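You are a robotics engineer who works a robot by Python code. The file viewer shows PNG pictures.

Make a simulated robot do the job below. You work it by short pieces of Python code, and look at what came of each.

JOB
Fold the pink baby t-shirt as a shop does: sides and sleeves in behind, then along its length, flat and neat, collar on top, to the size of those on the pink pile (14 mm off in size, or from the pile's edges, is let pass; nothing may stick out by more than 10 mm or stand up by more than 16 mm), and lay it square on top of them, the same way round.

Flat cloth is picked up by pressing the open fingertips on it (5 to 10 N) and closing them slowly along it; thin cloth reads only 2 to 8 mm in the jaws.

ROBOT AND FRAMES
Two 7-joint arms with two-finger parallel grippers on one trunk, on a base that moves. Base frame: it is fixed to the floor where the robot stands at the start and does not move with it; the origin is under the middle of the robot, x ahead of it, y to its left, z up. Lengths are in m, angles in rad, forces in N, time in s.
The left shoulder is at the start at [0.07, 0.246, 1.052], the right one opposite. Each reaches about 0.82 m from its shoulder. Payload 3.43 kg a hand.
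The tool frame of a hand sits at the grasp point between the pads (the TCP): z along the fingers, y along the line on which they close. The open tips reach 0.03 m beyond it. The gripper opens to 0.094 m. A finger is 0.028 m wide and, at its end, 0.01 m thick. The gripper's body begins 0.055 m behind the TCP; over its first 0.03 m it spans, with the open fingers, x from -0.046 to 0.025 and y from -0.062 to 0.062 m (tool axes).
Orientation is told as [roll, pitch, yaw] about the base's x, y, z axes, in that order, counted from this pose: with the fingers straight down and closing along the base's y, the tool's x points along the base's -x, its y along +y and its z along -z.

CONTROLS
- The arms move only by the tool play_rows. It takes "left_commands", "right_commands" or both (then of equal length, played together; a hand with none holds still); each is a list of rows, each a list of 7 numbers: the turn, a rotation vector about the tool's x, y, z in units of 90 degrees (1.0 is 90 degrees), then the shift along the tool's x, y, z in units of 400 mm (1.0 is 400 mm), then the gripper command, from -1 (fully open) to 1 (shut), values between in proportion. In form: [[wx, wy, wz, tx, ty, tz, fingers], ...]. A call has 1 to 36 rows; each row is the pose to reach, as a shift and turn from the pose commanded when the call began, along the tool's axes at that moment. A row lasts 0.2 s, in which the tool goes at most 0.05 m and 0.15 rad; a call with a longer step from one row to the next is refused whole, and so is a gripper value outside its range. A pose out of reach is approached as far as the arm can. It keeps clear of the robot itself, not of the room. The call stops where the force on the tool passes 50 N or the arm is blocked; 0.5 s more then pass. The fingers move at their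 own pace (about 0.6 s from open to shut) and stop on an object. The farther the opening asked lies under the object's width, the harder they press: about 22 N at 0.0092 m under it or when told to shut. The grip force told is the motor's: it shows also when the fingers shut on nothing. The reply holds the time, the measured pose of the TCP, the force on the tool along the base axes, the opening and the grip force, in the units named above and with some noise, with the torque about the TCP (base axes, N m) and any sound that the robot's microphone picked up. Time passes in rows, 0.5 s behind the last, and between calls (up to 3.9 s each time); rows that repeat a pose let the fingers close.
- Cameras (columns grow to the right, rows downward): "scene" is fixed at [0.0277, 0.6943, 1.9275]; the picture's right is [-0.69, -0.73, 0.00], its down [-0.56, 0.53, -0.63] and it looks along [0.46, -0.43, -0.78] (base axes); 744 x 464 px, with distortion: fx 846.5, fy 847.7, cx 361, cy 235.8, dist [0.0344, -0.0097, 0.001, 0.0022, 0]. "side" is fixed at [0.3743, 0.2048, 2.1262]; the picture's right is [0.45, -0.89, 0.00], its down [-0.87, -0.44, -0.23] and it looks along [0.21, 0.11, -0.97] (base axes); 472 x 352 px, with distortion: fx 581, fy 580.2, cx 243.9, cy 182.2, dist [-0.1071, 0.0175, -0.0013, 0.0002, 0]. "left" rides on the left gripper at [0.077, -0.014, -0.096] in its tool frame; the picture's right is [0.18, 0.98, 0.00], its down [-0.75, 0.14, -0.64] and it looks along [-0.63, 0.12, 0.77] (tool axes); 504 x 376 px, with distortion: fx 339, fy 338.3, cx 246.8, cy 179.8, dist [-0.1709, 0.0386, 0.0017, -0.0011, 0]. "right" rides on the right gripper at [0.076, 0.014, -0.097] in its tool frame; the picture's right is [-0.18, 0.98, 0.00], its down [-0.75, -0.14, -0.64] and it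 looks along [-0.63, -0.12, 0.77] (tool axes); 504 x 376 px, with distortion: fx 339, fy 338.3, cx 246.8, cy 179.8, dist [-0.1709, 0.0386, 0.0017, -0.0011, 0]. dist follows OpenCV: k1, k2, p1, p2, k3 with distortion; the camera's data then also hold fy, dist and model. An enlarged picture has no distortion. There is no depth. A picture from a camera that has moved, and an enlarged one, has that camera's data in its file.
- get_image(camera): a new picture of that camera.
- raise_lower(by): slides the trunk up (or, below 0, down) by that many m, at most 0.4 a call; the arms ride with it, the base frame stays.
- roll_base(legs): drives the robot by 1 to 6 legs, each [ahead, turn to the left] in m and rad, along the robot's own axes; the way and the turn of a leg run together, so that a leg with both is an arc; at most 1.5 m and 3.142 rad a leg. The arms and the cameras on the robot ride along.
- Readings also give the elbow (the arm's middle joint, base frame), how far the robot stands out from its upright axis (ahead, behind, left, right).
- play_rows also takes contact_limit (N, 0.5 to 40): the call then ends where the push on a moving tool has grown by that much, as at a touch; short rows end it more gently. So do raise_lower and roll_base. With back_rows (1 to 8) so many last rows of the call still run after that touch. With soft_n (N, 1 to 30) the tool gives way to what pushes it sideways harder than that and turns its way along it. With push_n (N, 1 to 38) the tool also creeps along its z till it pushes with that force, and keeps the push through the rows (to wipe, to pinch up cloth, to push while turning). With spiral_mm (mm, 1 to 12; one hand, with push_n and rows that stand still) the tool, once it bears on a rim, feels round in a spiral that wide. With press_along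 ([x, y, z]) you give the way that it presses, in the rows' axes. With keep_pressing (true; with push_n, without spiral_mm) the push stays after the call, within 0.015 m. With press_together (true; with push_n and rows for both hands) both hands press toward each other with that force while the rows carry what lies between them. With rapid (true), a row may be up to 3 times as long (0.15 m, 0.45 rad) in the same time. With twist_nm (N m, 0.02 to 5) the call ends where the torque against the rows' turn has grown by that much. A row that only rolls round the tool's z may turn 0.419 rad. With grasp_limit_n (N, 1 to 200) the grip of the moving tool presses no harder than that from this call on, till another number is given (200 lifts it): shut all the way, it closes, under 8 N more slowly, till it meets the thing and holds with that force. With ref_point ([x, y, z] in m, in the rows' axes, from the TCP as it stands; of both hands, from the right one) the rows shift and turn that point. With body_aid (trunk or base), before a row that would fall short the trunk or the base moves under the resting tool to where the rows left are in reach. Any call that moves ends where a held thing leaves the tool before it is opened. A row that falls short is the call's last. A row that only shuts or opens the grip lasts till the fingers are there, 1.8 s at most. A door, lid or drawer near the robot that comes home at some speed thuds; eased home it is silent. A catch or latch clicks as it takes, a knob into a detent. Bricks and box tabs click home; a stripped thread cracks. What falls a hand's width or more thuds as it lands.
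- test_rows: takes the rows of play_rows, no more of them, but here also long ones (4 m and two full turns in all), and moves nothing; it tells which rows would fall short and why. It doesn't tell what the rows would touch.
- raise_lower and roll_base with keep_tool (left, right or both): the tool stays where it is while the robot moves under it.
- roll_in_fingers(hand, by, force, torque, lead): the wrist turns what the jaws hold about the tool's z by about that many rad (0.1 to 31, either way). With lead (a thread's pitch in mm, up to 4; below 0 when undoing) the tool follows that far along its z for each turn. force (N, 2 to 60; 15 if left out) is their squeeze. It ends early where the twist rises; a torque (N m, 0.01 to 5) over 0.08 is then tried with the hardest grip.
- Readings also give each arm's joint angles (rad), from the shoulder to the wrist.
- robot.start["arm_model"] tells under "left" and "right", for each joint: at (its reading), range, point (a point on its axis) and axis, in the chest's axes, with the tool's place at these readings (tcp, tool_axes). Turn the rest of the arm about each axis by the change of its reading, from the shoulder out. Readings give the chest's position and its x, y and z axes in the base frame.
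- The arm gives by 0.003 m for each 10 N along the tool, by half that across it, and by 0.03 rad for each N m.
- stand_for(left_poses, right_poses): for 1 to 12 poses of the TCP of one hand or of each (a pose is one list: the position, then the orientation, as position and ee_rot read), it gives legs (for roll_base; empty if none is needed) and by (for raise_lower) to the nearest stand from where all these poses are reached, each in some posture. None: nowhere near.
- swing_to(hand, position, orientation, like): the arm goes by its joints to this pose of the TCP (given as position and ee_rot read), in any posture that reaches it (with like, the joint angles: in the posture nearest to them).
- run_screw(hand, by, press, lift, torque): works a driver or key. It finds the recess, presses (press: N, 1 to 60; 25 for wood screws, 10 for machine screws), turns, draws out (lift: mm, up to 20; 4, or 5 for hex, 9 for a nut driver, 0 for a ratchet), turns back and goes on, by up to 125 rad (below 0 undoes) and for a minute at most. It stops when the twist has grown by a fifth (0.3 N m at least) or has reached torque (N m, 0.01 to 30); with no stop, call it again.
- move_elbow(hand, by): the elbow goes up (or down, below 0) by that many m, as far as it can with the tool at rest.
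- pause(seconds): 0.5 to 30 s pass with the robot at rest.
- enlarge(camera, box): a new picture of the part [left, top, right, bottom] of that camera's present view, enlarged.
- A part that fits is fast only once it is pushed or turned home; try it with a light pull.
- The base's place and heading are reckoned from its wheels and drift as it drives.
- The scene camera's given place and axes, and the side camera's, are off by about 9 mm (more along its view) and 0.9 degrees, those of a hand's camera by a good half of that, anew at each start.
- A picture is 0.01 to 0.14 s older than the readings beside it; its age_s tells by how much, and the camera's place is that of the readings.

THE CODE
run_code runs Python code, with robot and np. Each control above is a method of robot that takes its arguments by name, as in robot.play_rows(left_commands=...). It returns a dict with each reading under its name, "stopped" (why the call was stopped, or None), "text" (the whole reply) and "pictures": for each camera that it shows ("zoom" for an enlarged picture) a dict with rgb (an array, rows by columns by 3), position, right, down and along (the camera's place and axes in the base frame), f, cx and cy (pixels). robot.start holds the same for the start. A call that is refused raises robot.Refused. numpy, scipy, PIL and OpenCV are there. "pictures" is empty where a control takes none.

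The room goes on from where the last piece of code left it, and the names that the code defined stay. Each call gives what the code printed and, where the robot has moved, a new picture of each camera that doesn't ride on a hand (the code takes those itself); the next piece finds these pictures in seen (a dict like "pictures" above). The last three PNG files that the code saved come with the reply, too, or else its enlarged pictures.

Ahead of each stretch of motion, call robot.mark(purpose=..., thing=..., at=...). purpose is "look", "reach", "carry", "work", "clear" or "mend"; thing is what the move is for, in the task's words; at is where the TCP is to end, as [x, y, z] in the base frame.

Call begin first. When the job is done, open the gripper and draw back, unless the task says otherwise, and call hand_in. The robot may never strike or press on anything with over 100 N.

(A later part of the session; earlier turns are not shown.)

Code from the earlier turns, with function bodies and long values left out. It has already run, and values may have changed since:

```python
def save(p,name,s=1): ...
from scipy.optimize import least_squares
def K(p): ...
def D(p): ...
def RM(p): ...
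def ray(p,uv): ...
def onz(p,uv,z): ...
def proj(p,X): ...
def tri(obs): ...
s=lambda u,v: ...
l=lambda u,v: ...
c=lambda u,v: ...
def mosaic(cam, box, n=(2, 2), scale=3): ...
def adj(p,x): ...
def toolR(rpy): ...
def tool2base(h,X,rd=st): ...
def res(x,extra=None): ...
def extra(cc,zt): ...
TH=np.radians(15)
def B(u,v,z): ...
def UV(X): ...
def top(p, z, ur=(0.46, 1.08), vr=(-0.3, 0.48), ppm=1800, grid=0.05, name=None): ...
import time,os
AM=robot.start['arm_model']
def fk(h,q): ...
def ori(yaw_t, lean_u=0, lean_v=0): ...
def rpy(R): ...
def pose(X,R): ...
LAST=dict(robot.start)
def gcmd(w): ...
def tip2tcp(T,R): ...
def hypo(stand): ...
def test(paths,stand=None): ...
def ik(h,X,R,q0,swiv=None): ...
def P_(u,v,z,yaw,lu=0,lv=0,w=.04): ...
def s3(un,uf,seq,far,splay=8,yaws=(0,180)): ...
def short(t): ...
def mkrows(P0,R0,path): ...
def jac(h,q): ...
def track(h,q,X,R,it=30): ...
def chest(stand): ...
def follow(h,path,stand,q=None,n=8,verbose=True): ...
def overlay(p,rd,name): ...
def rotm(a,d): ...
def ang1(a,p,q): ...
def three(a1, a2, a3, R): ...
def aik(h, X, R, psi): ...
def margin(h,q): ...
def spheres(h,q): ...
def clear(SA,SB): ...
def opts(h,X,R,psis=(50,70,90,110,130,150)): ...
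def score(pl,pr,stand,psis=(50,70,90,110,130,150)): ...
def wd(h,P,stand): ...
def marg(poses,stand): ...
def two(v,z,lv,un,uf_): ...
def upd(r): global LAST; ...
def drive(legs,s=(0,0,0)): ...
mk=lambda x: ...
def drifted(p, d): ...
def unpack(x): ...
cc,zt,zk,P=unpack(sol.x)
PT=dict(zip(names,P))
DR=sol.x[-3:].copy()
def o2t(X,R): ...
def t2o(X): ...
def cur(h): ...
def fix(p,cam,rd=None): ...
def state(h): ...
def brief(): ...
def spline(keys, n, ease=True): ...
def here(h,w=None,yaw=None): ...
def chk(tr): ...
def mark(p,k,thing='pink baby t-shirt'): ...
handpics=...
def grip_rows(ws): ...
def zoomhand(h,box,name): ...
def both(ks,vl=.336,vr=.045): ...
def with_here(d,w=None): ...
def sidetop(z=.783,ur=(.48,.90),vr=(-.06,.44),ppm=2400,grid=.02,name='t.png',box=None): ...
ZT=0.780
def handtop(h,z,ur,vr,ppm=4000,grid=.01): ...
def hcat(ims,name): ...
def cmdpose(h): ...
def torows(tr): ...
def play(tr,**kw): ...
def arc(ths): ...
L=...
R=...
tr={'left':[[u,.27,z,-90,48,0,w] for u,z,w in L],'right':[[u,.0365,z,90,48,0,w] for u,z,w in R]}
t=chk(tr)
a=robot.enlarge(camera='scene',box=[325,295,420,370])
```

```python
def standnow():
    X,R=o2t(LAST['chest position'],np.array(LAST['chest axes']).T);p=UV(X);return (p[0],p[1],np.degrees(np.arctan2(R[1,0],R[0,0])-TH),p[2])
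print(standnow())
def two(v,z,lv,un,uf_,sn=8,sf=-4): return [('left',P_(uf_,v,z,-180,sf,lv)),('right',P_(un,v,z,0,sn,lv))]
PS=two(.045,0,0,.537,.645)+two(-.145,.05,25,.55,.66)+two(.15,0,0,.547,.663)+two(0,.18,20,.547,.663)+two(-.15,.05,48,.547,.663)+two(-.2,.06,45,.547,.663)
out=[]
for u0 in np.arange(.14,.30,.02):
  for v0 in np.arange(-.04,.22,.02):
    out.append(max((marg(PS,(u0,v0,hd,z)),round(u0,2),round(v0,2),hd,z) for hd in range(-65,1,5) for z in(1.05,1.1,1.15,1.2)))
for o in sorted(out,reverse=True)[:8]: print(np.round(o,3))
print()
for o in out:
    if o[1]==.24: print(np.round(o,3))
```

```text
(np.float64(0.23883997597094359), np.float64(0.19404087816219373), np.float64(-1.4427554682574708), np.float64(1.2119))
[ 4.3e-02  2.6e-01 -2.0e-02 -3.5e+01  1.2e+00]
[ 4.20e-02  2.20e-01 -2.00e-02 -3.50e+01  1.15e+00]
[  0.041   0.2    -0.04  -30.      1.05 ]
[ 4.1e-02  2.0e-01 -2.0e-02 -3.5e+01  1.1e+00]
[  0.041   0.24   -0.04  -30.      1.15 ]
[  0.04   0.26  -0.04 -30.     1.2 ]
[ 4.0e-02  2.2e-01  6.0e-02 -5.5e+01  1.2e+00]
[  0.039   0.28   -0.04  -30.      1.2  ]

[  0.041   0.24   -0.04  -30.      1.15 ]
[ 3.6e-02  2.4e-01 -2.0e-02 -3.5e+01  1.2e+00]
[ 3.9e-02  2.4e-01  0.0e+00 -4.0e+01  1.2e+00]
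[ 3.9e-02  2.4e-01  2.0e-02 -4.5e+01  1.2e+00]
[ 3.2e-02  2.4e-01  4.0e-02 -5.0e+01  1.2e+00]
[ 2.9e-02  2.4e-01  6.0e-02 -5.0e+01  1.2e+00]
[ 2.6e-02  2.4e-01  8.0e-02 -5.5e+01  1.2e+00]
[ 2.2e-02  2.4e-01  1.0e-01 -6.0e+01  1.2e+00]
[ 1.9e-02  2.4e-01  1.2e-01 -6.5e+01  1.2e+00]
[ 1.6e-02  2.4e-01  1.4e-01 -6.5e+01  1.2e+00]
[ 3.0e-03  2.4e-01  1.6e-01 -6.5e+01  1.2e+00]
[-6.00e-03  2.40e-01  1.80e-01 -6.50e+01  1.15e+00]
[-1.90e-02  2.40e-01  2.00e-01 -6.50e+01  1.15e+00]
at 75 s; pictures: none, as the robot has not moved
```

```python
b=robot.enlarge(camera='side',box=[160,205,225,260]);pb=fix(b['pictures']['zoom'],'side');save(pb,'zb.png',2)
pl=fix(robot.enlarge(camera='left',box=[170,20,380,200])['pictures']['zoom'],'left');save(pl,'zl.png',2)
print({k:v for k,v in pb.items() if k!='rgb'})
```

```text
{'position': array([0.37486957, 0.20723199, 2.13211867]), 'right': array([ 0.44760431, -0.89419593,  0.00587169]), 'down': array([-0.86793984, -0.43599502, -0.23796074]), 'along': array([ 0.21537712,  0.10147931, -0.97126063]), 'f': 3679.2, 'cx': 562.9, 'cy': -144.9, 'age_s': 0.02}
at 75 s; pictures: zb.png, zl.png
```

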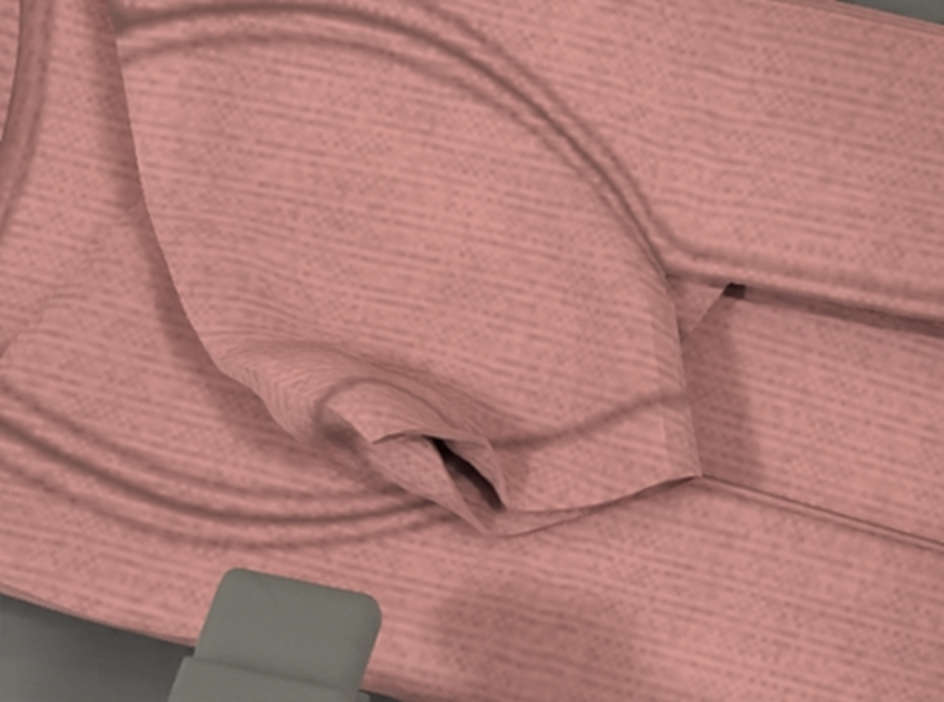

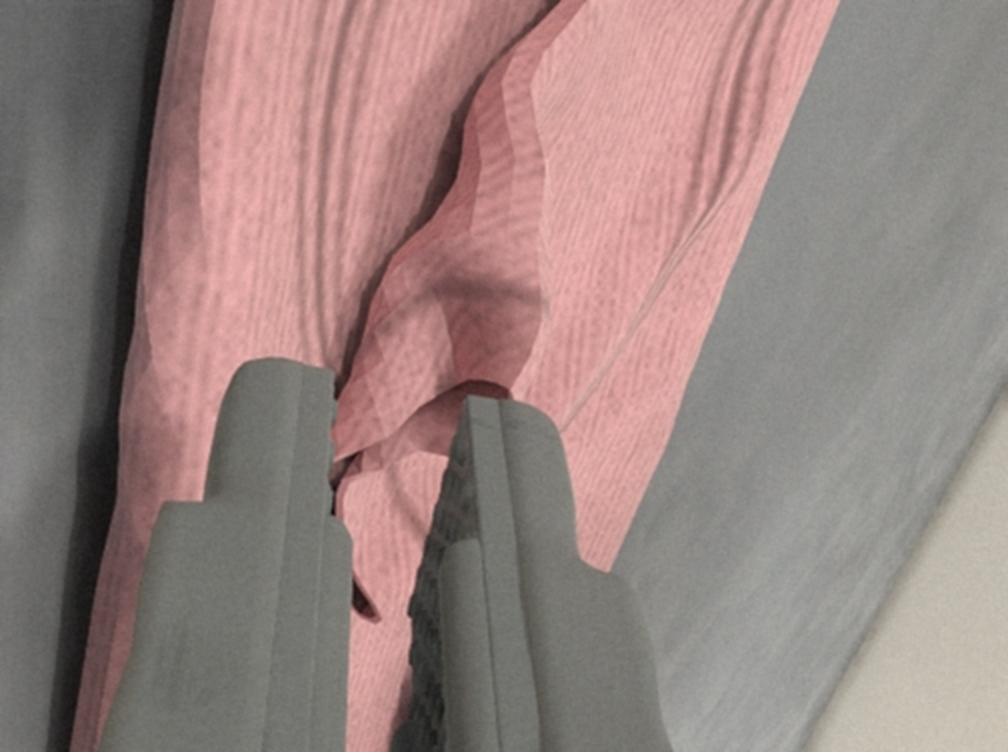

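```python
for a,b in[((373,441),(470,382)),((420,431),(510,392)),((697,476),(378,620)),((495,535),(335,462)),((322,412),(470,290)),((216,366),(490,80))]:
    X,e=tri([(pb,np.array(a)/2),(pl,np.array(b)/2)]);print((UV(X)-[0,0,ZT]).round(4),e)
```

```text
[0.5737 0.2658 0.0291] [array([1.7, 1.9]), array([ 2.5, -2.9])]
[0.579  0.2606 0.0307] [array([-4.9, -5.3]), array([-5.9,  6.9])]
[0.5823 0.2098 0.0168] [array([-1.9, -3.1]), array([-2.6,  2.5])]
[0.5652 0.2444 0.0137] [array([-3.4, -4.8]), array([-4.8,  5.1])]
[0.5774 0.2762 0.0232] [array([2.9, 2.8]), array([ 3.8, -4.7])]
[0.5835 0.2991 0.0136] [array([1.3, 0.9]), array([ 1.6, -2.3])]
at 75 s; pictures: none, as the robot has not moved
```

```python
ks=[[.57,.272,.052,-90,46,0,0],[.60,.272,.042,-90,44,0,0],[.606,.272,.023,-90,44,0,0],[.595,.272,.020,-90,44,0,0],[.58,.272,.019,-90,44,0,0],[.567,.273,.0165,-90,44,0,0],[.561,.273,.0135,-90,44,0,0]]
tr=spline({'left':[here('left',.006)]+ks},16)
tr['left']=np.vstack([tr['left'],[[.5605,.273,.013,-90,44,0,0],[.559,.273,.02,-90,44,0,0],[.556,.272,.035,-90,42,0,0],[.556,.268,.05,-90,38,0,0]]]);tr['left'][:,6]=0
t=chk(tr);print(t)
if t.startswith('OK'):
    mark('work',[.561,.273,.0135,-90,44,0,0],'sleeve of the pink baby t-shirt');play(tr)
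    zoomhand('left',[170,0,380,200],'zl.png');sp=sidetop(ur=(.48,.76),vr=(-.02,.42),ppm=3000,grid=.02)
```

```text
OK | left_ step 0.017 m 0.070 rad
t 79.3 stopped None base [0.1853, 0.2472, 0.229] chest z 1.2122
left tip [0.5559 0.2685 0.0503] yaw,lu,lv [-89.9  38.3   0.2] w 0.0 gf 15.1 F [-1.8, 0.2, -2.2] q [ 1.58  0.22  0.73  2.38 -2.09 -1.88  1.54]
right tip [0.5978 0.0363 0.0496] yaw,lu,lv [89.9 47.9 -0.2] w 0.0125 gf 0.0 F [1.5, 0.2, 0.0] q [ 1.51  0.61  0.61  2.4  -2.59 -1.83  1.29]
at 79 s; pictures: scene, side, zl.png, t.png
```

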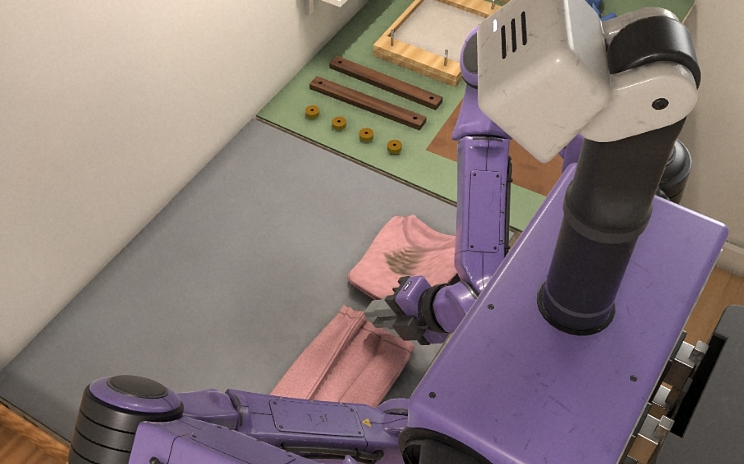

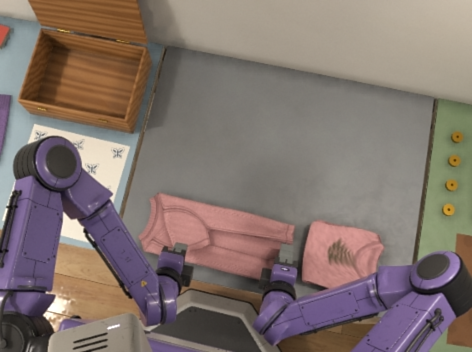

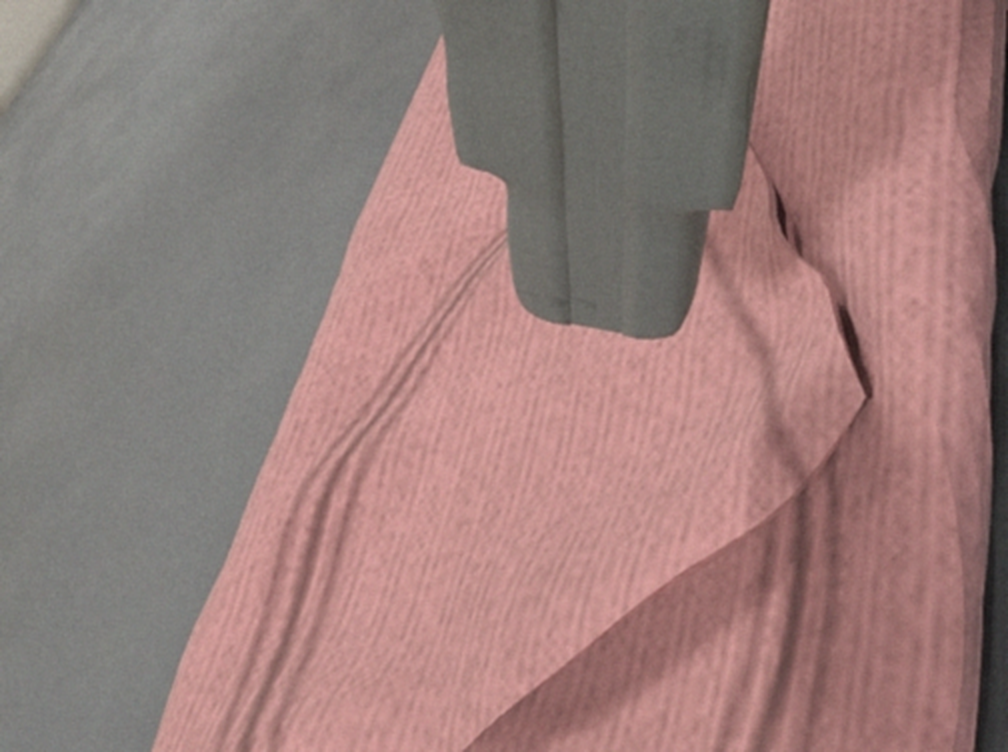

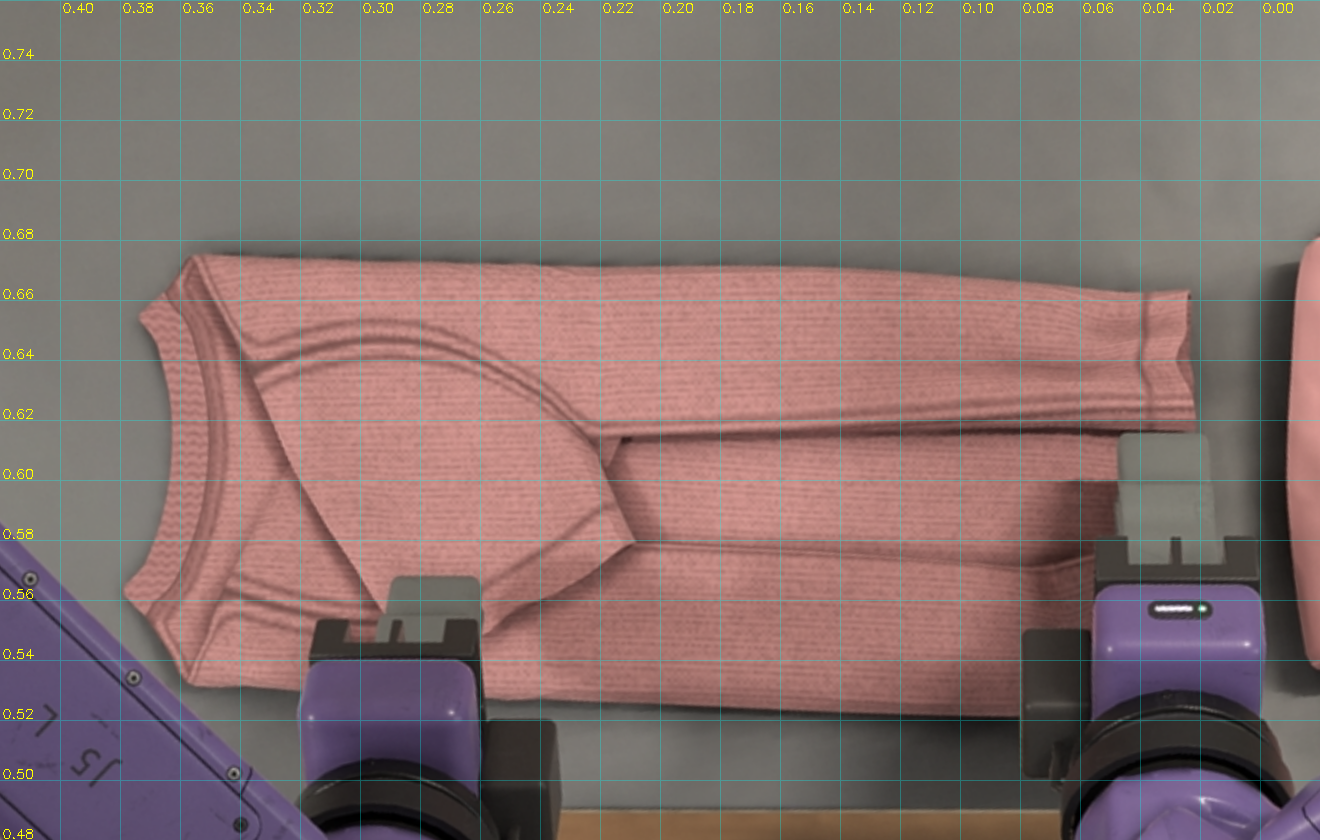

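```python
cs=fix(seen['scene'],'scene');X0=np.array(LAST['chest position']);Xt,Rt=o2t(X0,np.array(LAST['chest axes']).T)
for z in(.05,.07,.09): print(z,((onz(cs,[(570,168),(726,228),(414,392),(574,308)],X0[2]+z)-Xt)@Rt).round(3).tolist())
def torso(S):
    c=S[6:,:3];r=S[6:,3];d=np.linalg.norm(np.maximum(np.abs(c-[.02,0,-.04])-[.115,.18,.13],0),axis=1)-r
    return d.min()
def evalstand(seq,stand,psis=(60,75,90,105,120,135)):
    f=chest(stand);o=[]
    for (hl,pl),(hr,pr) in zip(seq[::2],seq[1::2]):
        op={}
        for h,p in(('left',pl),('right',pr)):
            op[h]=[(ps,q,spheres(h,q)) for ps in psis for q in aik(h,*f(*p[:2]),np.radians(ps)) if q[5]<0 and margin(h,q)>.06 and abs(q[1])<1.7]
        if not op['left'] or not op['right']: o.append(-99);continue
        o.append(int(1000*max(min(clear(a[2][:15],b[2]),clear(a[2],b[2][:15]),torso(a[2]),torso(b[2])) for a in op['left'] for b in op['right'])))
    return o
PS=two(.045,0,0,.537,.645)+two(-.145,.05,10,.55,.66)+two(.15,0,0,.547,.663)+two(.08,.1,10,.547,.663)+two(-.01,.19,22,.547,.663)+two(-.08,.12,35,.547,.663)+two(-.15,.055,48,.547,.663)+two(-.2,.06,40,.547,.663)
for s_ in[(.24,.02,-45,1.21),(.22,.02,-40,1.21),(.22,0,-35,1.21),(.24,-.02,-30,1.21),(.22,-.02,-30,1.15),(.2,-.04,-25,1.15),(.2,-.04,-30,1.1),(.24,-.05,-20,1.21),(.2,.04,-45,1.15),(.2,0,-35,1.15)]:
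    print(s_,round(marg(PS,s_),3),evalstand(PS,s_))
hcat([top(cc['s'],z,ur=(.5,.72),vr=(-.21,.02),ppm=3000,grid=.01) for z in(.808,)]+[top(cc['l1'],.808,ur=(.5,.72),vr=(-.21,.02),ppm=3000,grid=.01)],'t.png')
```

```text
0.05 [[0.13, -0.177, 0.05], [-0.035, -0.184, 0.05], [0.134, 0.143, 0.05], [0.052, -0.013, 0.05]]
0.07 [[0.125, -0.158, 0.07], [-0.035, -0.164, 0.07], [0.129, 0.153, 0.07], [0.05, 0.001, 0.07]]
0.09 [[0.12, -0.139, 0.09], [-0.035, -0.145, 0.09], [0.124, 0.163, 0.09], [0.047, 0.015, 0.09]]
(0.24, 0.02, -45, 1.21) 0.009 [-99, 59, -99, -99, 40, 65, 66, 65]
(0.22, 0.02, -40, 1.21) 0.027 [30, 59, -99, -99, 63, 65, 66, 65]
(0.22, 0, -35, 1.21) 0.023 [34, 59, -99, 23, 59, 65, 66, 65]
(0.24, -0.02, -30, 1.21) 0.028 [23, 59, -99, 19, 38, 65, 66, 65]
(0.22, -0.02, -30, 1.15) 0.037 [29, 59, -99, -99, 55, 65, 66, 65]
(0.2, -0.04, -25, 1.15) 0.023 [57, 59, -99, -99, 65, 65, 64, 62]
(0.2, -0.04, -30, 1.1) 0.036 [-99, 59, -99, -99, 63, 65, 65, 65]
(0.24, -0.05, -20, 1.21) 0.014 [39, 59, -99, 25, 38, 65, 64, 62]
(0.2, 0.04, -45, 1.15) 0.033 [-99, 59, -99, -99, 65, 65, 66, 65]
(0.2, 0, -35, 1.15) 0.031 [-99, 59, -99, -99, 65, 65, 65, 65]
at 79 s; pictures: t.png
```

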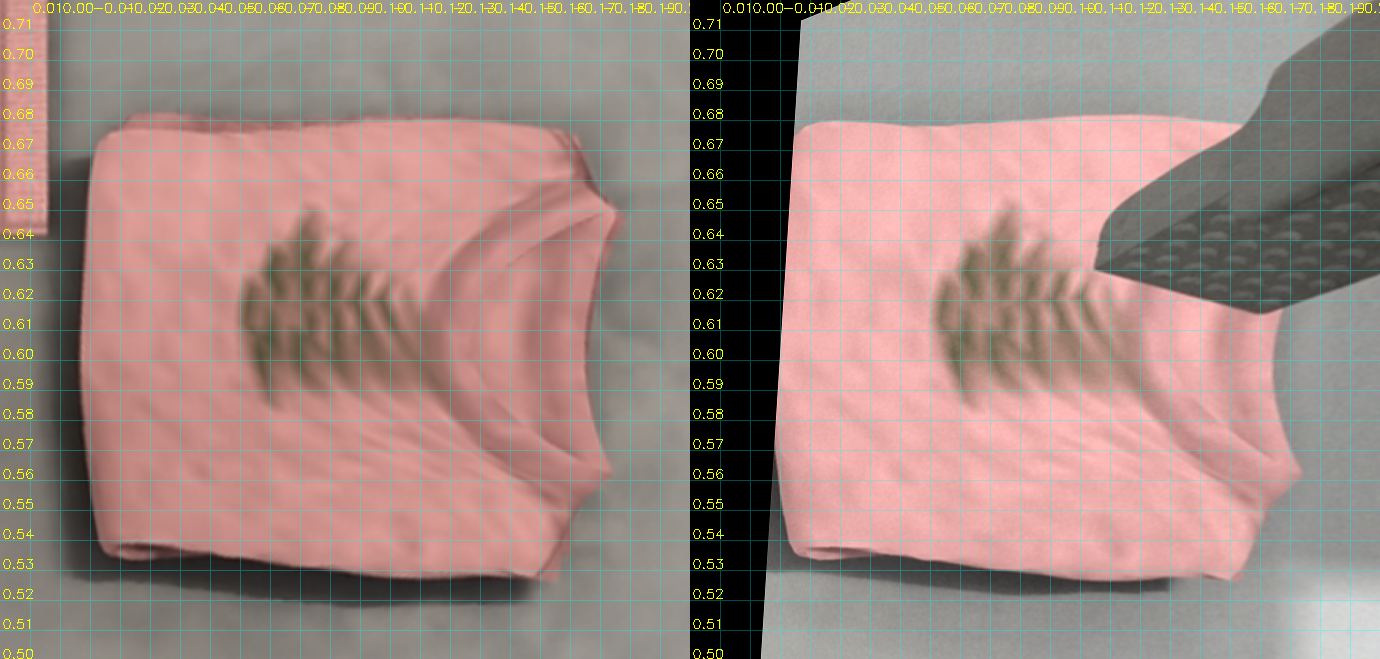

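```python
s_=(.22,0,-35,1.21);f=chest(s_)
for i in(0,4,6,12):
  for h,p in PS[i:i+2]:
    for ps in(60,90,120,150):
        for q in aik(h,*f(*p[:2]),np.radians(ps)):
            if abs(q[1])<1.7 and q[5]<0 and -1.2<q[0]: print(i//2,h,ps,q.round(2),round(margin(h,q),2),round(torso(spheres(h,q)),3))
```

```text
0 left 60 [-0.24  0.92  2.87  2.19 -1.71 -1.91 -1.27] -0.3 0.168
0 left 90 [ 0.51  1.32  1.98  2.19 -1.66 -1.45 -1.22] 0.32 0.178
0 left 120 [ 1.91  1.1   0.46  2.19 -1.63 -0.96 -1.18] 0.32 0.178
0 left 150 [ 2.12  0.63  0.11  2.19 -1.61 -0.46 -1.15] 0.32 0.178
0 right 60 [ 0.87 -0.32  1.37  1.41 -1.81 -1.77  1.77] 0.08 0.035
0 right 90 [ 1.23 -0.44  1.12  1.41 -1.57 -1.43  1.81] -0.04 0.035
0 right 120 [ 1.59 -0.63  0.92  1.41 -1.32 -1.06  1.77] -0.23 0.035
0 right 150 [ 1.96 -0.87  0.79  1.41 -0.93 -0.69  1.56] -0.47 0.035
2 left 60 [-0.68  0.73 -2.86  2.21 -1.72 -1.94 -1.66] -0.3 0.197
2 left 90 [-0.93  1.21 -2.83  2.21 -1.67 -1.48 -1.6 ] -0.27 0.207
2 left 120 [ 2.93  1.41 -0.6   2.21 -1.65 -0.99 -1.55] 0.04 0.207
2 left 150 [ 2.38  0.95 -0.26  2.21 -1.65 -0.5  -1.49] 0.3 0.207
2 right 60 [ 0.77 -0.72  1.26  0.92 -1.82 -1.65  1.69] -0.32 0.001
2 right 90 [ 1.08 -0.83  1.02  0.92 -1.47 -1.41  1.71] -0.42 0.012
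2 right 120 [ 1.39 -0.98  0.8   0.92 -1.09 -1.15  1.63] -0.58 0.008
2 right 150 [ 1.73 -1.17  0.63  0.92 -0.6  -0.92  1.44] -0.77 -0.03
3 left 60 [-0.13  0.98  3.02  2.31 -1.11 -2.57 -0.8 ] -0.45 0.184
3 left 90 [ 0.67  1.44  2.1   2.31 -1.24 -1.89 -1.05] 0.2 0.192
3 left 120 [ 2.46  1.11  0.19  2.31 -1.21 -1.31 -1.22] 0.2 0.192
3 left 150 [ 2.53  0.61 -0.01  2.31 -1.04 -0.78 -1.47] 0.2 0.192
3 right 60 [ 0.99 -0.34  1.53  1.55 -1.64 -1.81  1.82] 0.06 0.023
3 right 90 [ 1.4  -0.39  1.32  1.55 -1.43 -1.41  1.81] 0.01 0.023
3 right 120 [ 1.81 -0.52  1.15  1.55 -1.18 -1.    1.7 ] -0.12 0.023
3 right 150 [ 2.23 -0.7   1.04  1.55 -0.73 -0.63  1.39] -0.3 0.023
6 left 90 [ 1.22  0.06  1.4   0.91 -0.46 -2.81 -0.34] 0.05 0.148
6 left 120 [ 1.44 -0.04  0.93  0.91 -0.38 -2.32 -0.75] 0.36 0.156
6 left 150 [ 1.6  -0.22  0.49  0.91 -0.09 -2.04 -1.04] 0.18 0.15
6 right 60 [ 0.72  0.54  1.89  1.74 -1.21 -1.23  0.66] 0.67 0.159
6 right 90 [ 1.21  0.56  1.32  1.74 -0.9  -0.8   0.41] 0.78 0.198
6 right 120 [ 1.62  0.35  0.82  1.74 -0.15 -0.51 -0.2 ] 0.75 0.194
6 right 150 [ 1.88  0.01  0.47  1.74  0.95 -0.63 -0.94] 0.41 0.161
at 79 s; pictures: none, as the robot has not moved
```

```python
def best(h,P,stand,psis=(45,60,75,90,110,130,150)):
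    X,R=chest(stand)(*P[:2]);b=-1
    for ps in psis:
        for q in aik(h,X,R,np.radians(ps)):
            if q[5]<0 and abs(q[1])<1.7:
                lo,hi=np.array(AM[h]['range']).T;m=np.minimum(q-lo,hi-q);m[3]=min(hi[3]-q[3],q[3]-.45);b=max(b,m.min())
    return b
PS=two(-.145,.05,10,.55,.66)+two(.15,0,0,.547,.663)+two(-.01,.19,22,.547,.663)+two(-.15,.055,45,.547,.663)+two(-.195,.055,30,.547,.663)
out=[];t0=time.time()
for u0 in(.16,.2,.24,.28):
  for v0 in(-.12,-.08,-.04,0,.04):
    for hd in(5,-5,-15,-25,-35):
      for z in(1.05,1.13,1.21):
        s_=(u0,v0,hd,z)
        if marg(PS,s_)<.0: continue
        m=[]
        for h,P in [PS[3],PS[6],PS[8],PS[2],PS[4],PS[5]]:
            m.append(best(h,P,s_))
            if m[-1]<-.05: break
        out.append((round(min(m),2),s_,np.round(m,2).tolist()))
for o in sorted(out,reverse=True)[:14]: print(o)
print(time.time()-t0)
```

```text
(np.float64(0.05), (0.28, 0.04, -25, 1.13), [0.06, 0.05, 0.13, 0.09, 0.57, 0.19])
(np.float64(-0.01), (0.24, 0.04, -25, 1.13), [0.02, -0.01, 0.08, 0.21, 0.67, 0.33])
(np.float64(-0.02), (0.24, 0.04, -25, 1.05), [-0.02, 0.03, 0.11, 0.13, 0.58, 0.4])
(np.float64(-0.03), (0.28, 0.04, -35, 1.21), [-0.03, 0.28, 0.4, 0.15, 0.39, 0.32])
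(np.float64(-0.05), (0.28, 0, -25, 1.21), [-0.05, 0.18, 0.27, 0.23, 0.43, 0.26])
(np.float64(-0.07), (0.28, 0, -15, 1.13), [0.05, -0.07])
(np.float64(-0.07), (0.28, -0.04, -15, 1.21), [-0.07])
(np.float64(-0.08), (0.28, 0, -25, 1.13), [-0.08])
(np.float64(-0.08), (0.28, -0.08, -5, 1.21), [-0.08])
(np.float64(-0.09), (0.28, -0.04, -15, 1.13), [-0.09])
(np.float64(-0.09), (0.24, 0.04, -35, 1.21), [-0.09])
(np.float64(-0.1), (0.24, 0, -25, 1.21), [-0.1])
(np.float64(-0.11), (0.24, 0.04, -35, 1.13), [-0.11])
(np.float64(-0.11), (0.24, 0, -15, 1.05), [0.01, -0.11])
0.9754824638366699
at 79 s; pictures: none, as the robot has not moved
```

```python
def torso(S):
    c=S[6:,:3];r=S[6:,3];d=np.linalg.norm(np.maximum(np.abs(c-[.045,0,-.04])-[.085,.16,.11],0),axis=1)-r
    return d.min()
def best2(h,P,stand,psis=(40,55,70,85,100,120,140,160)):
    X,R=chest(stand)(*P[:2]);b=-1
    for ps in psis:
        for q in aik(h,X,R,np.radians(ps)):
            if q[5]<0 and abs(q[1])<1.7:
                lo,hi=np.array(AM[h]['range']).T;m=np.minimum(q-lo,hi-q);m[3]=min(hi[3]-q[3],q[3]-.45)
                if m.min()>b:
                    S=spheres(h,q);osh=np.linalg.norm(S[6:,:3]-[.07,.22 if h=='right' else -.22,0],axis=1)-S[6:,3]-.07
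                    b=max(b,min(m.min(),(min(torso(S),osh.min())-.01)*5,(S[:15,2]-S[:15,3]).min()*5+(stand[3]-.83)*5))
    return b
def search(PS,U,V,H,Z,top_=6):
    out=[]
    for u0 in U:
      for v0 in V:
        for hd in H:
          for z in Z:
            s_=(u0,v0,hd,z)
            if marg(PS,s_)<.0: continue
            m=[]
            for h,P in PS:
                m.append(best2(h,P,s_))
                if m[-1]<-.02: break
            out.append((float(round(min(m),2)),tuple(float(round(a,2)) for a in s_),np.round(m,2).tolist()))
    for o in sorted(out,reverse=True)[:top_]: print(o)
for le in(45,35,25):
    PS=two(.15,0,0,.547,.663,6,-6)[::-1]+two(-.15,.055,le,.547,.663,6,-2)+two(-.19,.055,le-12,.547,.663,6,-2)[:1]+two(.07,.09,5,.547,.663,6,-5)+two(-.01,.19,15,.547,.663,6,-4)
    print('lean',le);search(PS,(.18,.21,.24,.27),np.arange(-.04,.16,.02),range(-45,1,5),(1.08,1.13,1.17,1.21,1.25))
```

```text
lean 45
(0.07, (0.27, 0.12, -45.0, 1.21), [0.08, 0.17, 0.07, 0.58, 0.17, 0.16, 0.18, 0.41, 0.39])
(0.03, (0.27, 0.1, -45.0, 1.25), [0.03, 0.26, 0.11, 0.58, 0.23, 0.18, 0.11, 0.37, 0.33])
(0.03, (0.27, 0.1, -45.0, 1.21), [0.03, 0.15, 0.32, 0.58, 0.39, 0.11, 0.11, 0.34, 0.32])
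(0.03, (0.27, 0.08, -40.0, 1.25), [0.03, 0.29, 0.06, 0.58, 0.19, 0.21, 0.11, 0.39, 0.27])
(0.03, (0.27, 0.08, -40.0, 1.21), [0.03, 0.18, 0.28, 0.58, 0.33, 0.14, 0.1, 0.37, 0.27])
(0.02, (0.27, 0.1, -40.0, 1.21), [0.09, 0.2, 0.02, 0.58, 0.13, 0.18, 0.17, 0.43, 0.33])
lean 35
(0.13, (0.24, 0.12, -35.0, 1.13), [0.13, 0.21, 0.13, 0.62, 0.19, 0.31, 0.22, 0.67, 0.46])
(0.12, (0.27, 0.14, -45.0, 1.25), [0.15, 0.31, 0.12, 0.71, 0.24, 0.27, 0.25, 0.5, 0.47])
(0.12, (0.27, 0.08, -30.0, 1.21), [0.12, 0.29, 0.14, 0.51, 0.18, 0.29, 0.21, 0.54, 0.27])
(0.12, (0.24, 0.14, -40.0, 1.13), [0.12, 0.17, 0.18, 0.71, 0.23, 0.28, 0.25, 0.65, 0.53])
(0.1, (0.27, 0.1, -35.0, 1.21), [0.1, 0.26, 0.21, 0.61, 0.25, 0.26, 0.22, 0.52, 0.33])
(0.09, (0.27, 0.12, -40.0, 1.21), [0.09, 0.23, 0.28, 0.71, 0.32, 0.23, 0.23, 0.5, 0.4])
lean 25
(0.22, (0.27, 0.12, -35.0, 1.25), [0.22, 0.39, 0.26, 0.64, 0.3, 0.37, 0.28, 0.61, 0.36])
(0.21, (0.27, 0.14, -40.0, 1.25), [0.21, 0.36, 0.33, 0.75, 0.37, 0.35, 0.3, 0.59, 0.42])
(0.19, (0.27, 0.1, -30.0, 1.25), [0.22, 0.42, 0.19, 0.54, 0.23, 0.4, 0.26, 0.63, 0.3])
(0.19, (0.24, 0.12, -30.0, 1.13), [0.19, 0.28, 0.19, 0.47, 0.23, 0.4, 0.25, 0.77, 0.38])
(0.18, (0.24, 0.14, -35.0, 1.17), [0.18, 0.31, 0.23, 0.63, 0.27, 0.39, 0.3, 0.73, 0.44])
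(0.17, (0.24, 0.14, -35.0, 1.13), [0.17, 0.24, 0.27, 0.58, 0.3, 0.37, 0.28, 0.74, 0.45])
at 79 s; pictures: none, as the robot has not moved
```

```python
for le in(42,36):
    PS=two(.15,0,0,.547,.663,6,-6)[::-1]+two(-.15,.055,le,.547,.663,6,-2)+two(-.195,.055,le-15,.547,.663,6,-2)[:1]+two(.07,.09,5,.547,.663,6,-5)+two(-.01,.19,15,.547,.663,6,-4)+two(.045,0,0,.537,.648,6,-6)
    print('lean',le);search(PS,(.24,.26,.28,.30),np.arange(.08,.2,.02),range(-60,-29,5),(1.17,1.21,1.25),7)
```

```text
lean 42
(0.13, (0.3, 0.16, -55.0, 1.25), [0.16, 0.19, 0.2, 0.62, 0.37, 0.13, 0.13, 0.34, 0.44, 0.34, 0.35])
(0.11, (0.3, 0.18, -60.0, 1.25), [0.16, 0.17, 0.23, 0.62, 0.4, 0.11, 0.16, 0.33, 0.52, 0.33, 0.38])
(0.11, (0.28, 0.16, -55.0, 1.25), [0.11, 0.22, 0.13, 0.62, 0.32, 0.16, 0.19, 0.38, 0.5, 0.37, 0.36])
(0.1, (0.3, 0.14, -50.0, 1.25), [0.16, 0.2, 0.16, 0.62, 0.35, 0.14, 0.1, 0.36, 0.37, 0.36, 0.33])
(0.1, (0.28, 0.18, -60.0, 1.25), [0.1, 0.21, 0.17, 0.56, 0.35, 0.15, 0.21, 0.36, 0.5, 0.36, 0.33])
(0.08, (0.3, 0.12, -45.0, 1.25), [0.16, 0.22, 0.13, 0.62, 0.32, 0.16, 0.08, 0.38, 0.29, 0.37, 0.31])
(0.08, (0.28, 0.14, -50.0, 1.25), [0.12, 0.24, 0.08, 0.62, 0.29, 0.18, 0.16, 0.39, 0.43, 0.39, 0.37])
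lean 36
(0.18, (0.3, 0.18, -55.0, 1.25), [0.2, 0.21, 0.25, 0.69, 0.42, 0.18, 0.21, 0.41, 0.53, 0.39, 0.41])
(0.18, (0.3, 0.16, -50.0, 1.25), [0.2, 0.23, 0.22, 0.69, 0.39, 0.19, 0.18, 0.43, 0.44, 0.4, 0.38])
(0.16, (0.28, 0.18, -55.0, 1.25), [0.16, 0.25, 0.19, 0.69, 0.37, 0.21, 0.27, 0.45, 0.58, 0.42, 0.4])
(0.15, (0.3, 0.14, -45.0, 1.25), [0.2, 0.25, 0.19, 0.69, 0.36, 0.21, 0.15, 0.45, 0.36, 0.42, 0.36])
(0.15, (0.28, 0.16, -50.0, 1.25), [0.17, 0.27, 0.15, 0.69, 0.34, 0.23, 0.24, 0.46, 0.51, 0.43, 0.43])
(0.13, (0.3, 0.16, -55.0, 1.25), [0.16, 0.19, 0.44, 0.69, 0.57, 0.13, 0.13, 0.34, 0.44, 0.34, 0.35])
(0.13, (0.26, 0.1, -35.0, 1.21), [0.13, 0.28, 0.15, 0.66, 0.26, 0.28, 0.26, 0.54, 0.37, 0.44, 0.31])
at 79 s; pictures: none, as the robot has not moved
```

```python
mark('reach',[.648,.045,.004,-180,0,0,.03],'hem of the pink baby t-shirt')
upd(robot.raise_lower(by=.04))
r=upd(robot.roll_base(legs=[[.06,-.89]]));brief();print(standnow())
L3=mosaic('left',[0,0,504,376],(2,2),2.5); save(L3,'lm.png'); rd3=dict(LAST)
R3=mosaic('right',[0,0,504,376],(2,2),2.5); save(R3,'rm.png')
for h,p in(('left',L3),('right',R3)):
    print(h,{n:proj(fix(p,h),PT[n])[0].round(0).tolist() for n in['tnr','tfr','gcor','pcn','pcf','psh','pfern','k1','k2','k3','k4','b1','b2']})
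```

```text
t 83.3 stopped None base [0.2453, 0.2337, -0.637] chest z 1.2529
left tip [ 0.5545 -0.025   0.0902] yaw,lu,lv [-146.1   23.8  -30.9] w 0.0 gf 15.8 F [-1.2, 1.2, -2.0] q [ 1.58  0.22  0.73  2.38 -2.09 -1.88  1.54]
right tip [ 0.4053 -0.2076  0.0902] yaw,lu,lv [ 29.8  28.6 -40.2] w 0.0125 gf 0.0 F [0.8, -0.1, 0.5] q [ 1.51  0.62  0.62  2.4  -2.59 -1.82  1.28]
(np.float64(0.29204657611068124), np.float64(0.16811217396067088), np.float64(-50.93738977987653), np.float64(1.2529))
left {'tnr': [642.0, 530.0], 'tfr': [1560.0, -503.0], 'gcor': [579.0, 616.0], 'pcn': [725.0, 398.0], 'pcf': [898.0, 221.0], 'psh': [635.0, 456.0], 'pfern': [836.0, 10.0], 'k1': [1371.0, -153.0], 'k2': [1274.0, -45.0], 'k3': [1181.0, 58.0], 'k4': [1090.0, 158.0], 'b1': [1000.0, 253.0], 'b2': [689.0, 606.0]}
right {'tnr': [638.0, 186.0], 'tfr': [447.0, 556.0], 'gcor': [676.0, 32.0], 'pcn': [654.0, 495.0], 'pcf': [585.0, 550.0], 'psh': [732.0, 527.0], 'pfern': [719.0, 729.0], 'k1': [396.0, 478.0], 'k2': [401.0, 454.0], 'k3': [406.0, 425.0], 'k4': [412.0, 389.0], 'b1': [407.0, 302.0], 'b2': [446.0, -138.0]}
at 83 s; pictures: scene, side, lm.png, rm.png
```

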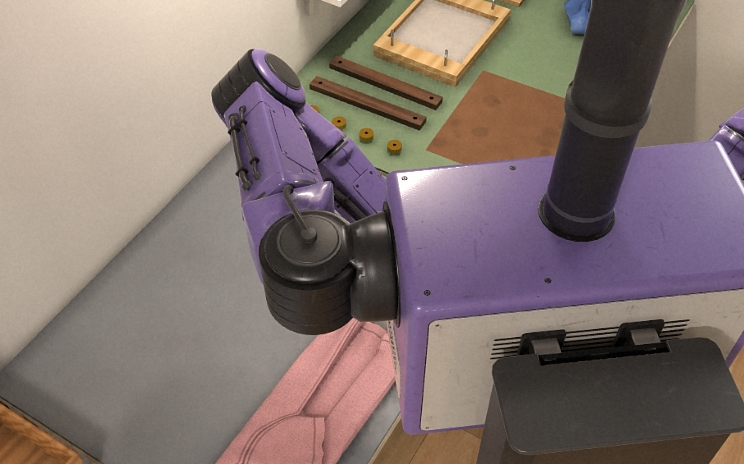

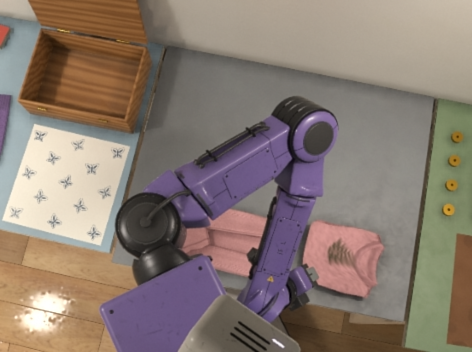

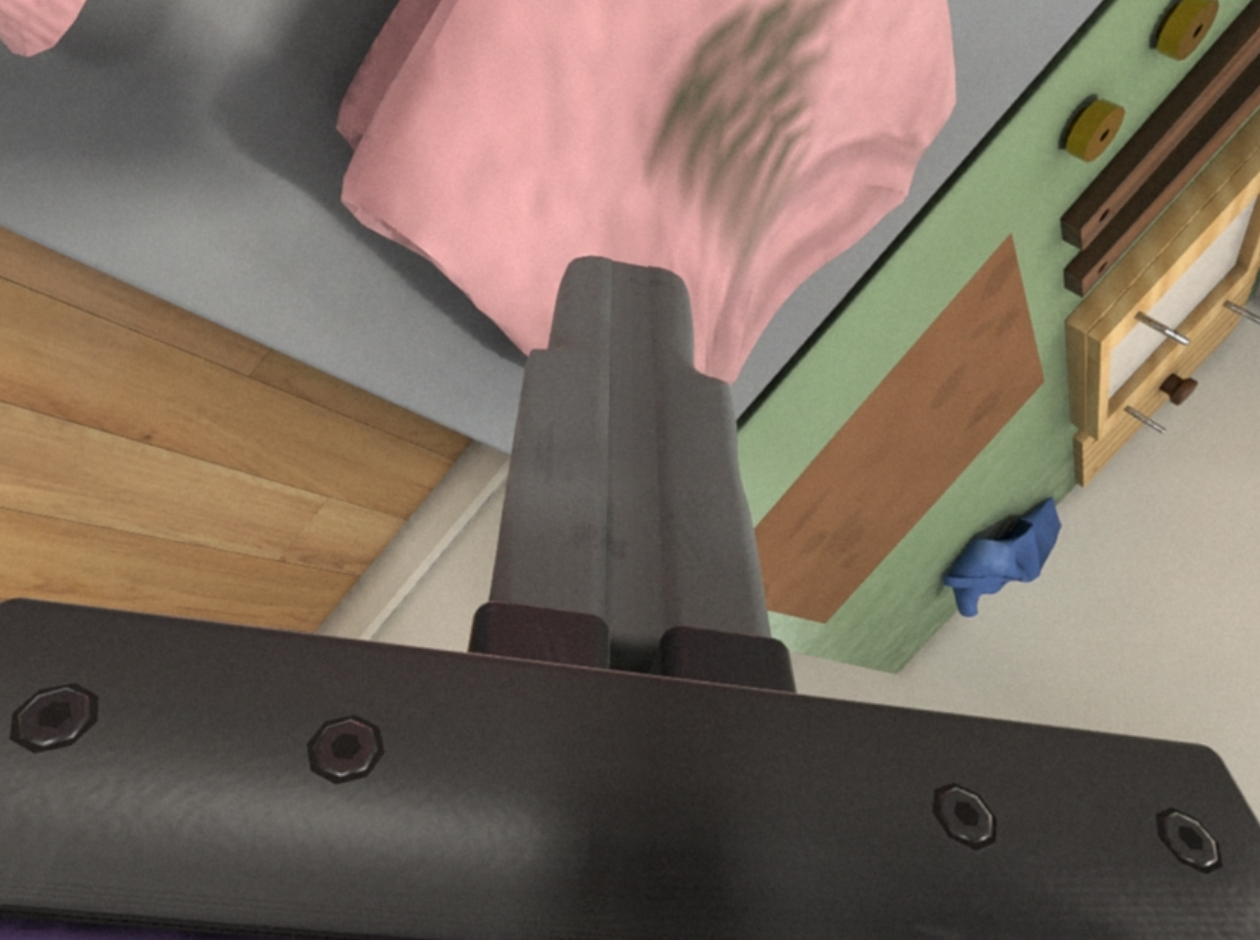

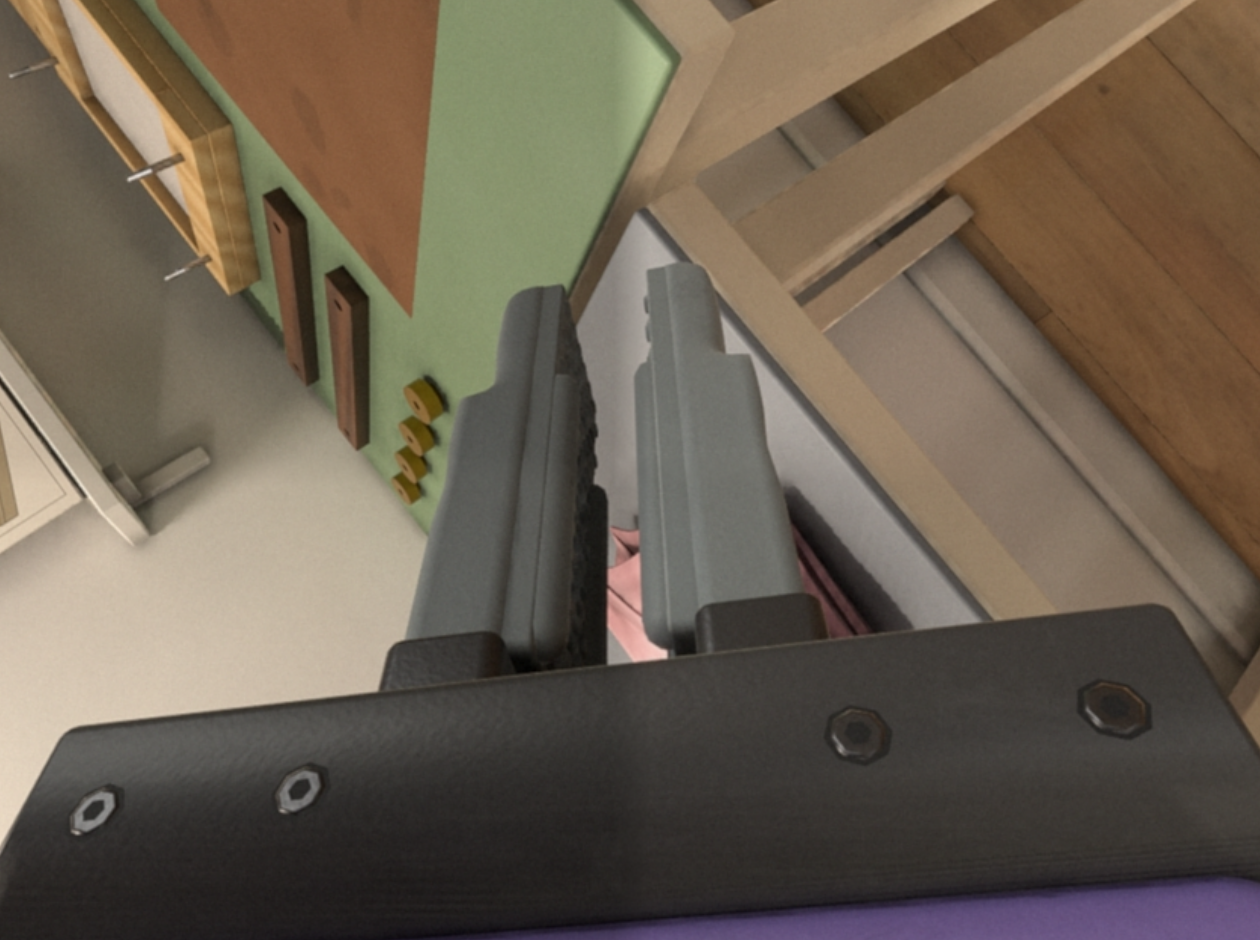

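```python
ob=[('left',L3,'k4',(1105,136)),('left',L3,'k3',(1198,31)),('left',L3,'b1',(1011,234)),('left',L3,'pcf',(906,198)),('left',L3,'h1',(1105,215)),('left',L3,'h2',(1103,268)),
    ('right',R3,'tnr',(641,211)),('right',R3,'gcor',(677,63)),('right',R3,'b1',(412,317)),('right',R3,'k4',(414,404)),('right',R3,'k3',(408,438)),('right',R3,'k2',(402,465)),('right',R3,'k1',(398,489)),('right',R3,'h1',(337,305)),('right',R3,'h2',(277,227))]
DR_old=DR.copy()
def f_(d):
    global DR;DR=d;return np.concatenate([proj(fix(p,h,rd3),PT[n])[0]-uv for h,p,n,uv in ob])
s_=least_squares(f_,DR_old,loss='soft_l1',f_scale=2,x_scale=.01);DR=s_.x.copy();print(DR_old,DR,f_(DR).round(0).reshape(-1,2).tolist());print(standnow());brief()
```

```text
[-0.00592428  0.00174179  0.00905517] [-0.00896445 -0.00026817 -0.00160891] [[-1.0, -0.0], [-2.0, 1.0], [-0.0, -1.0], [4.0, -2.0], [-2.0, 0.0], [-2.0, 1.0], [-3.0, -1.0], [-4.0, 1.0], [1.0, 1.0], [4.0, -0.0], [4.0, -0.0], [5.0, 1.0], [4.0, 1.0], [3.0, -3.0], [2.0, -2.0]]
(np.float64(0.28830401714092746), np.float64(0.1663888800755738), np.float64(-51.548396282382676), np.float64(1.2528999999999997))
t 83.3 stopped None base [0.2453, 0.2337, -0.637] chest z 1.2529
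left tip [ 0.5487 -0.0295  0.0902] yaw,lu,lv [-146.6   23.5  -31.1] w 0.0 gf 15.8 F [-1.2, 1.2, -2.0] q [ 1.58  0.22  0.73  2.38 -2.09 -1.88  1.54]
right tip [ 0.3975 -0.2105  0.0902] yaw,lu,lv [ 29.3  28.2 -40.5] w 0.0125 gf 0.0 F [0.8, -0.1, 0.5] q [ 1.51  0.62  0.62  2.4  -2.59 -1.82  1.28]
at 83 s; pictures: none, as the robot has not moved
```

```python
def simclear(tr):
    f=chest(standnow());q={h:np.array(LAST[h+'_joint angles']) for h in('left','right')};o=[]
    for i in range(len(next(iter(tr.values())))):
        for h in tr: q[h],e=track(h,q[h],*f(*P_(*tr[h][i])[:2]))
        a,b=spheres('left',q['left']),spheres('right',q['right']);o.append(int(1000*min(clear(a,b),torso(a),torso(b))))
    return o
kl=[.646,.050,.035,-180,-4,0,.04];kr=[.537,.059,.035,0,4,0,.04]
tr=spline(with_here({'left':[[.62,.02,.085,-168,4,-12,.03],[.646,.048,.06,-179,-4,-1,.04],kl],'right':[[.46,-.06,.10,14,16,-20,.03],[.525,.05,.07,2,6,-3,.04],kr]}),16)
print(simclear(tr));print(chk(tr))
```

```text
[25, 29, 35, 28, 21, 15, 12, 11, 12, 15, 20, 27, 36, 37, 32, 28]
OK | left_ step 0.013 m 0.095 rad | right step 0.029 m 0.096 rad
at 83 s; pictures: scene, side
```

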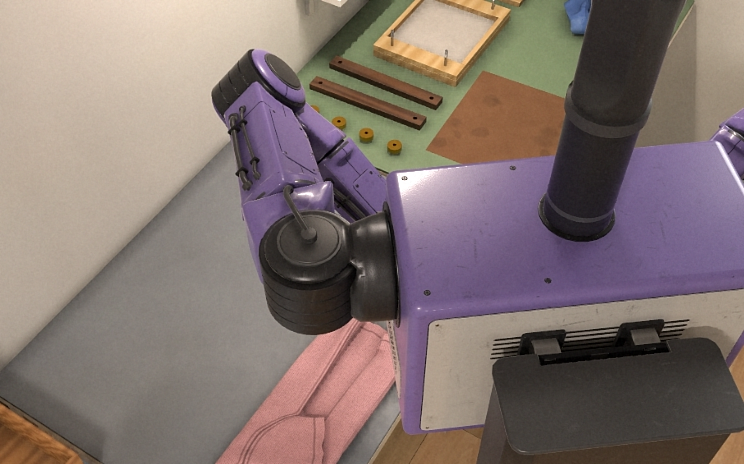

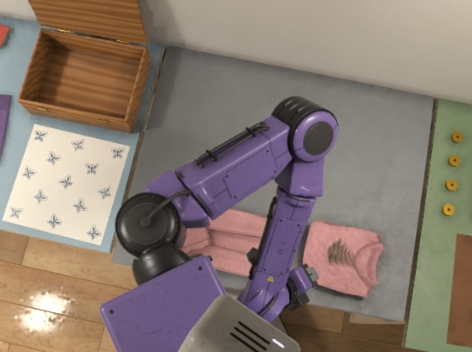

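```python
tr=spline(with_here({'left':[[.62,.02,.085,-168,2,-10,.03],[.648,.048,.06,-179,-4,-1,.04],kl],'right':[[.465,-.085,.08,14,10,-12,.03],[.525,.045,.06,2,5,-1,.04],kr]}),17)
print(simclear(tr));t=chk(tr);print(t)
if t.startswith('OK'):
    play(tr);hp=handpics()
    hcat([handtop('left',.786,(.50,.72),(-.03,.14)),handtop('right',.786,(.48,.70),(-.03,.14))],'t.png')
```

```text
[25, 29, 37, 48, 56, 61, 66, 68, 68, 64, 59, 55, 53, 46, 39, 33, 28]
OK | left_ step 0.013 m 0.098 rad | right step 0.027 m 0.100 rad
t 87.2 stopped None base [0.2453, 0.2337, -0.635] chest z 1.2526
left tip [0.6461 0.05   0.0349] yaw,lu,lv [-180.    -3.9   -0.2] w 0.0384 gf 0.1 F [-0.1, 0.2, 0.7] q [ 2.04  0.29  0.19  2.22 -1.92 -0.33 -0.3 ]
right tip [0.5369 0.0586 0.0354] yaw,lu,lv [ 0.2  4.3 -0.2] w 0.0388 gf 0.0 F [1.0, 0.3, 0.5] q [ 1.14 -0.09  1.2   1.73 -1.67 -1.56  1.53]
at 87 s; pictures: scene, side, hands.png, t.png
```

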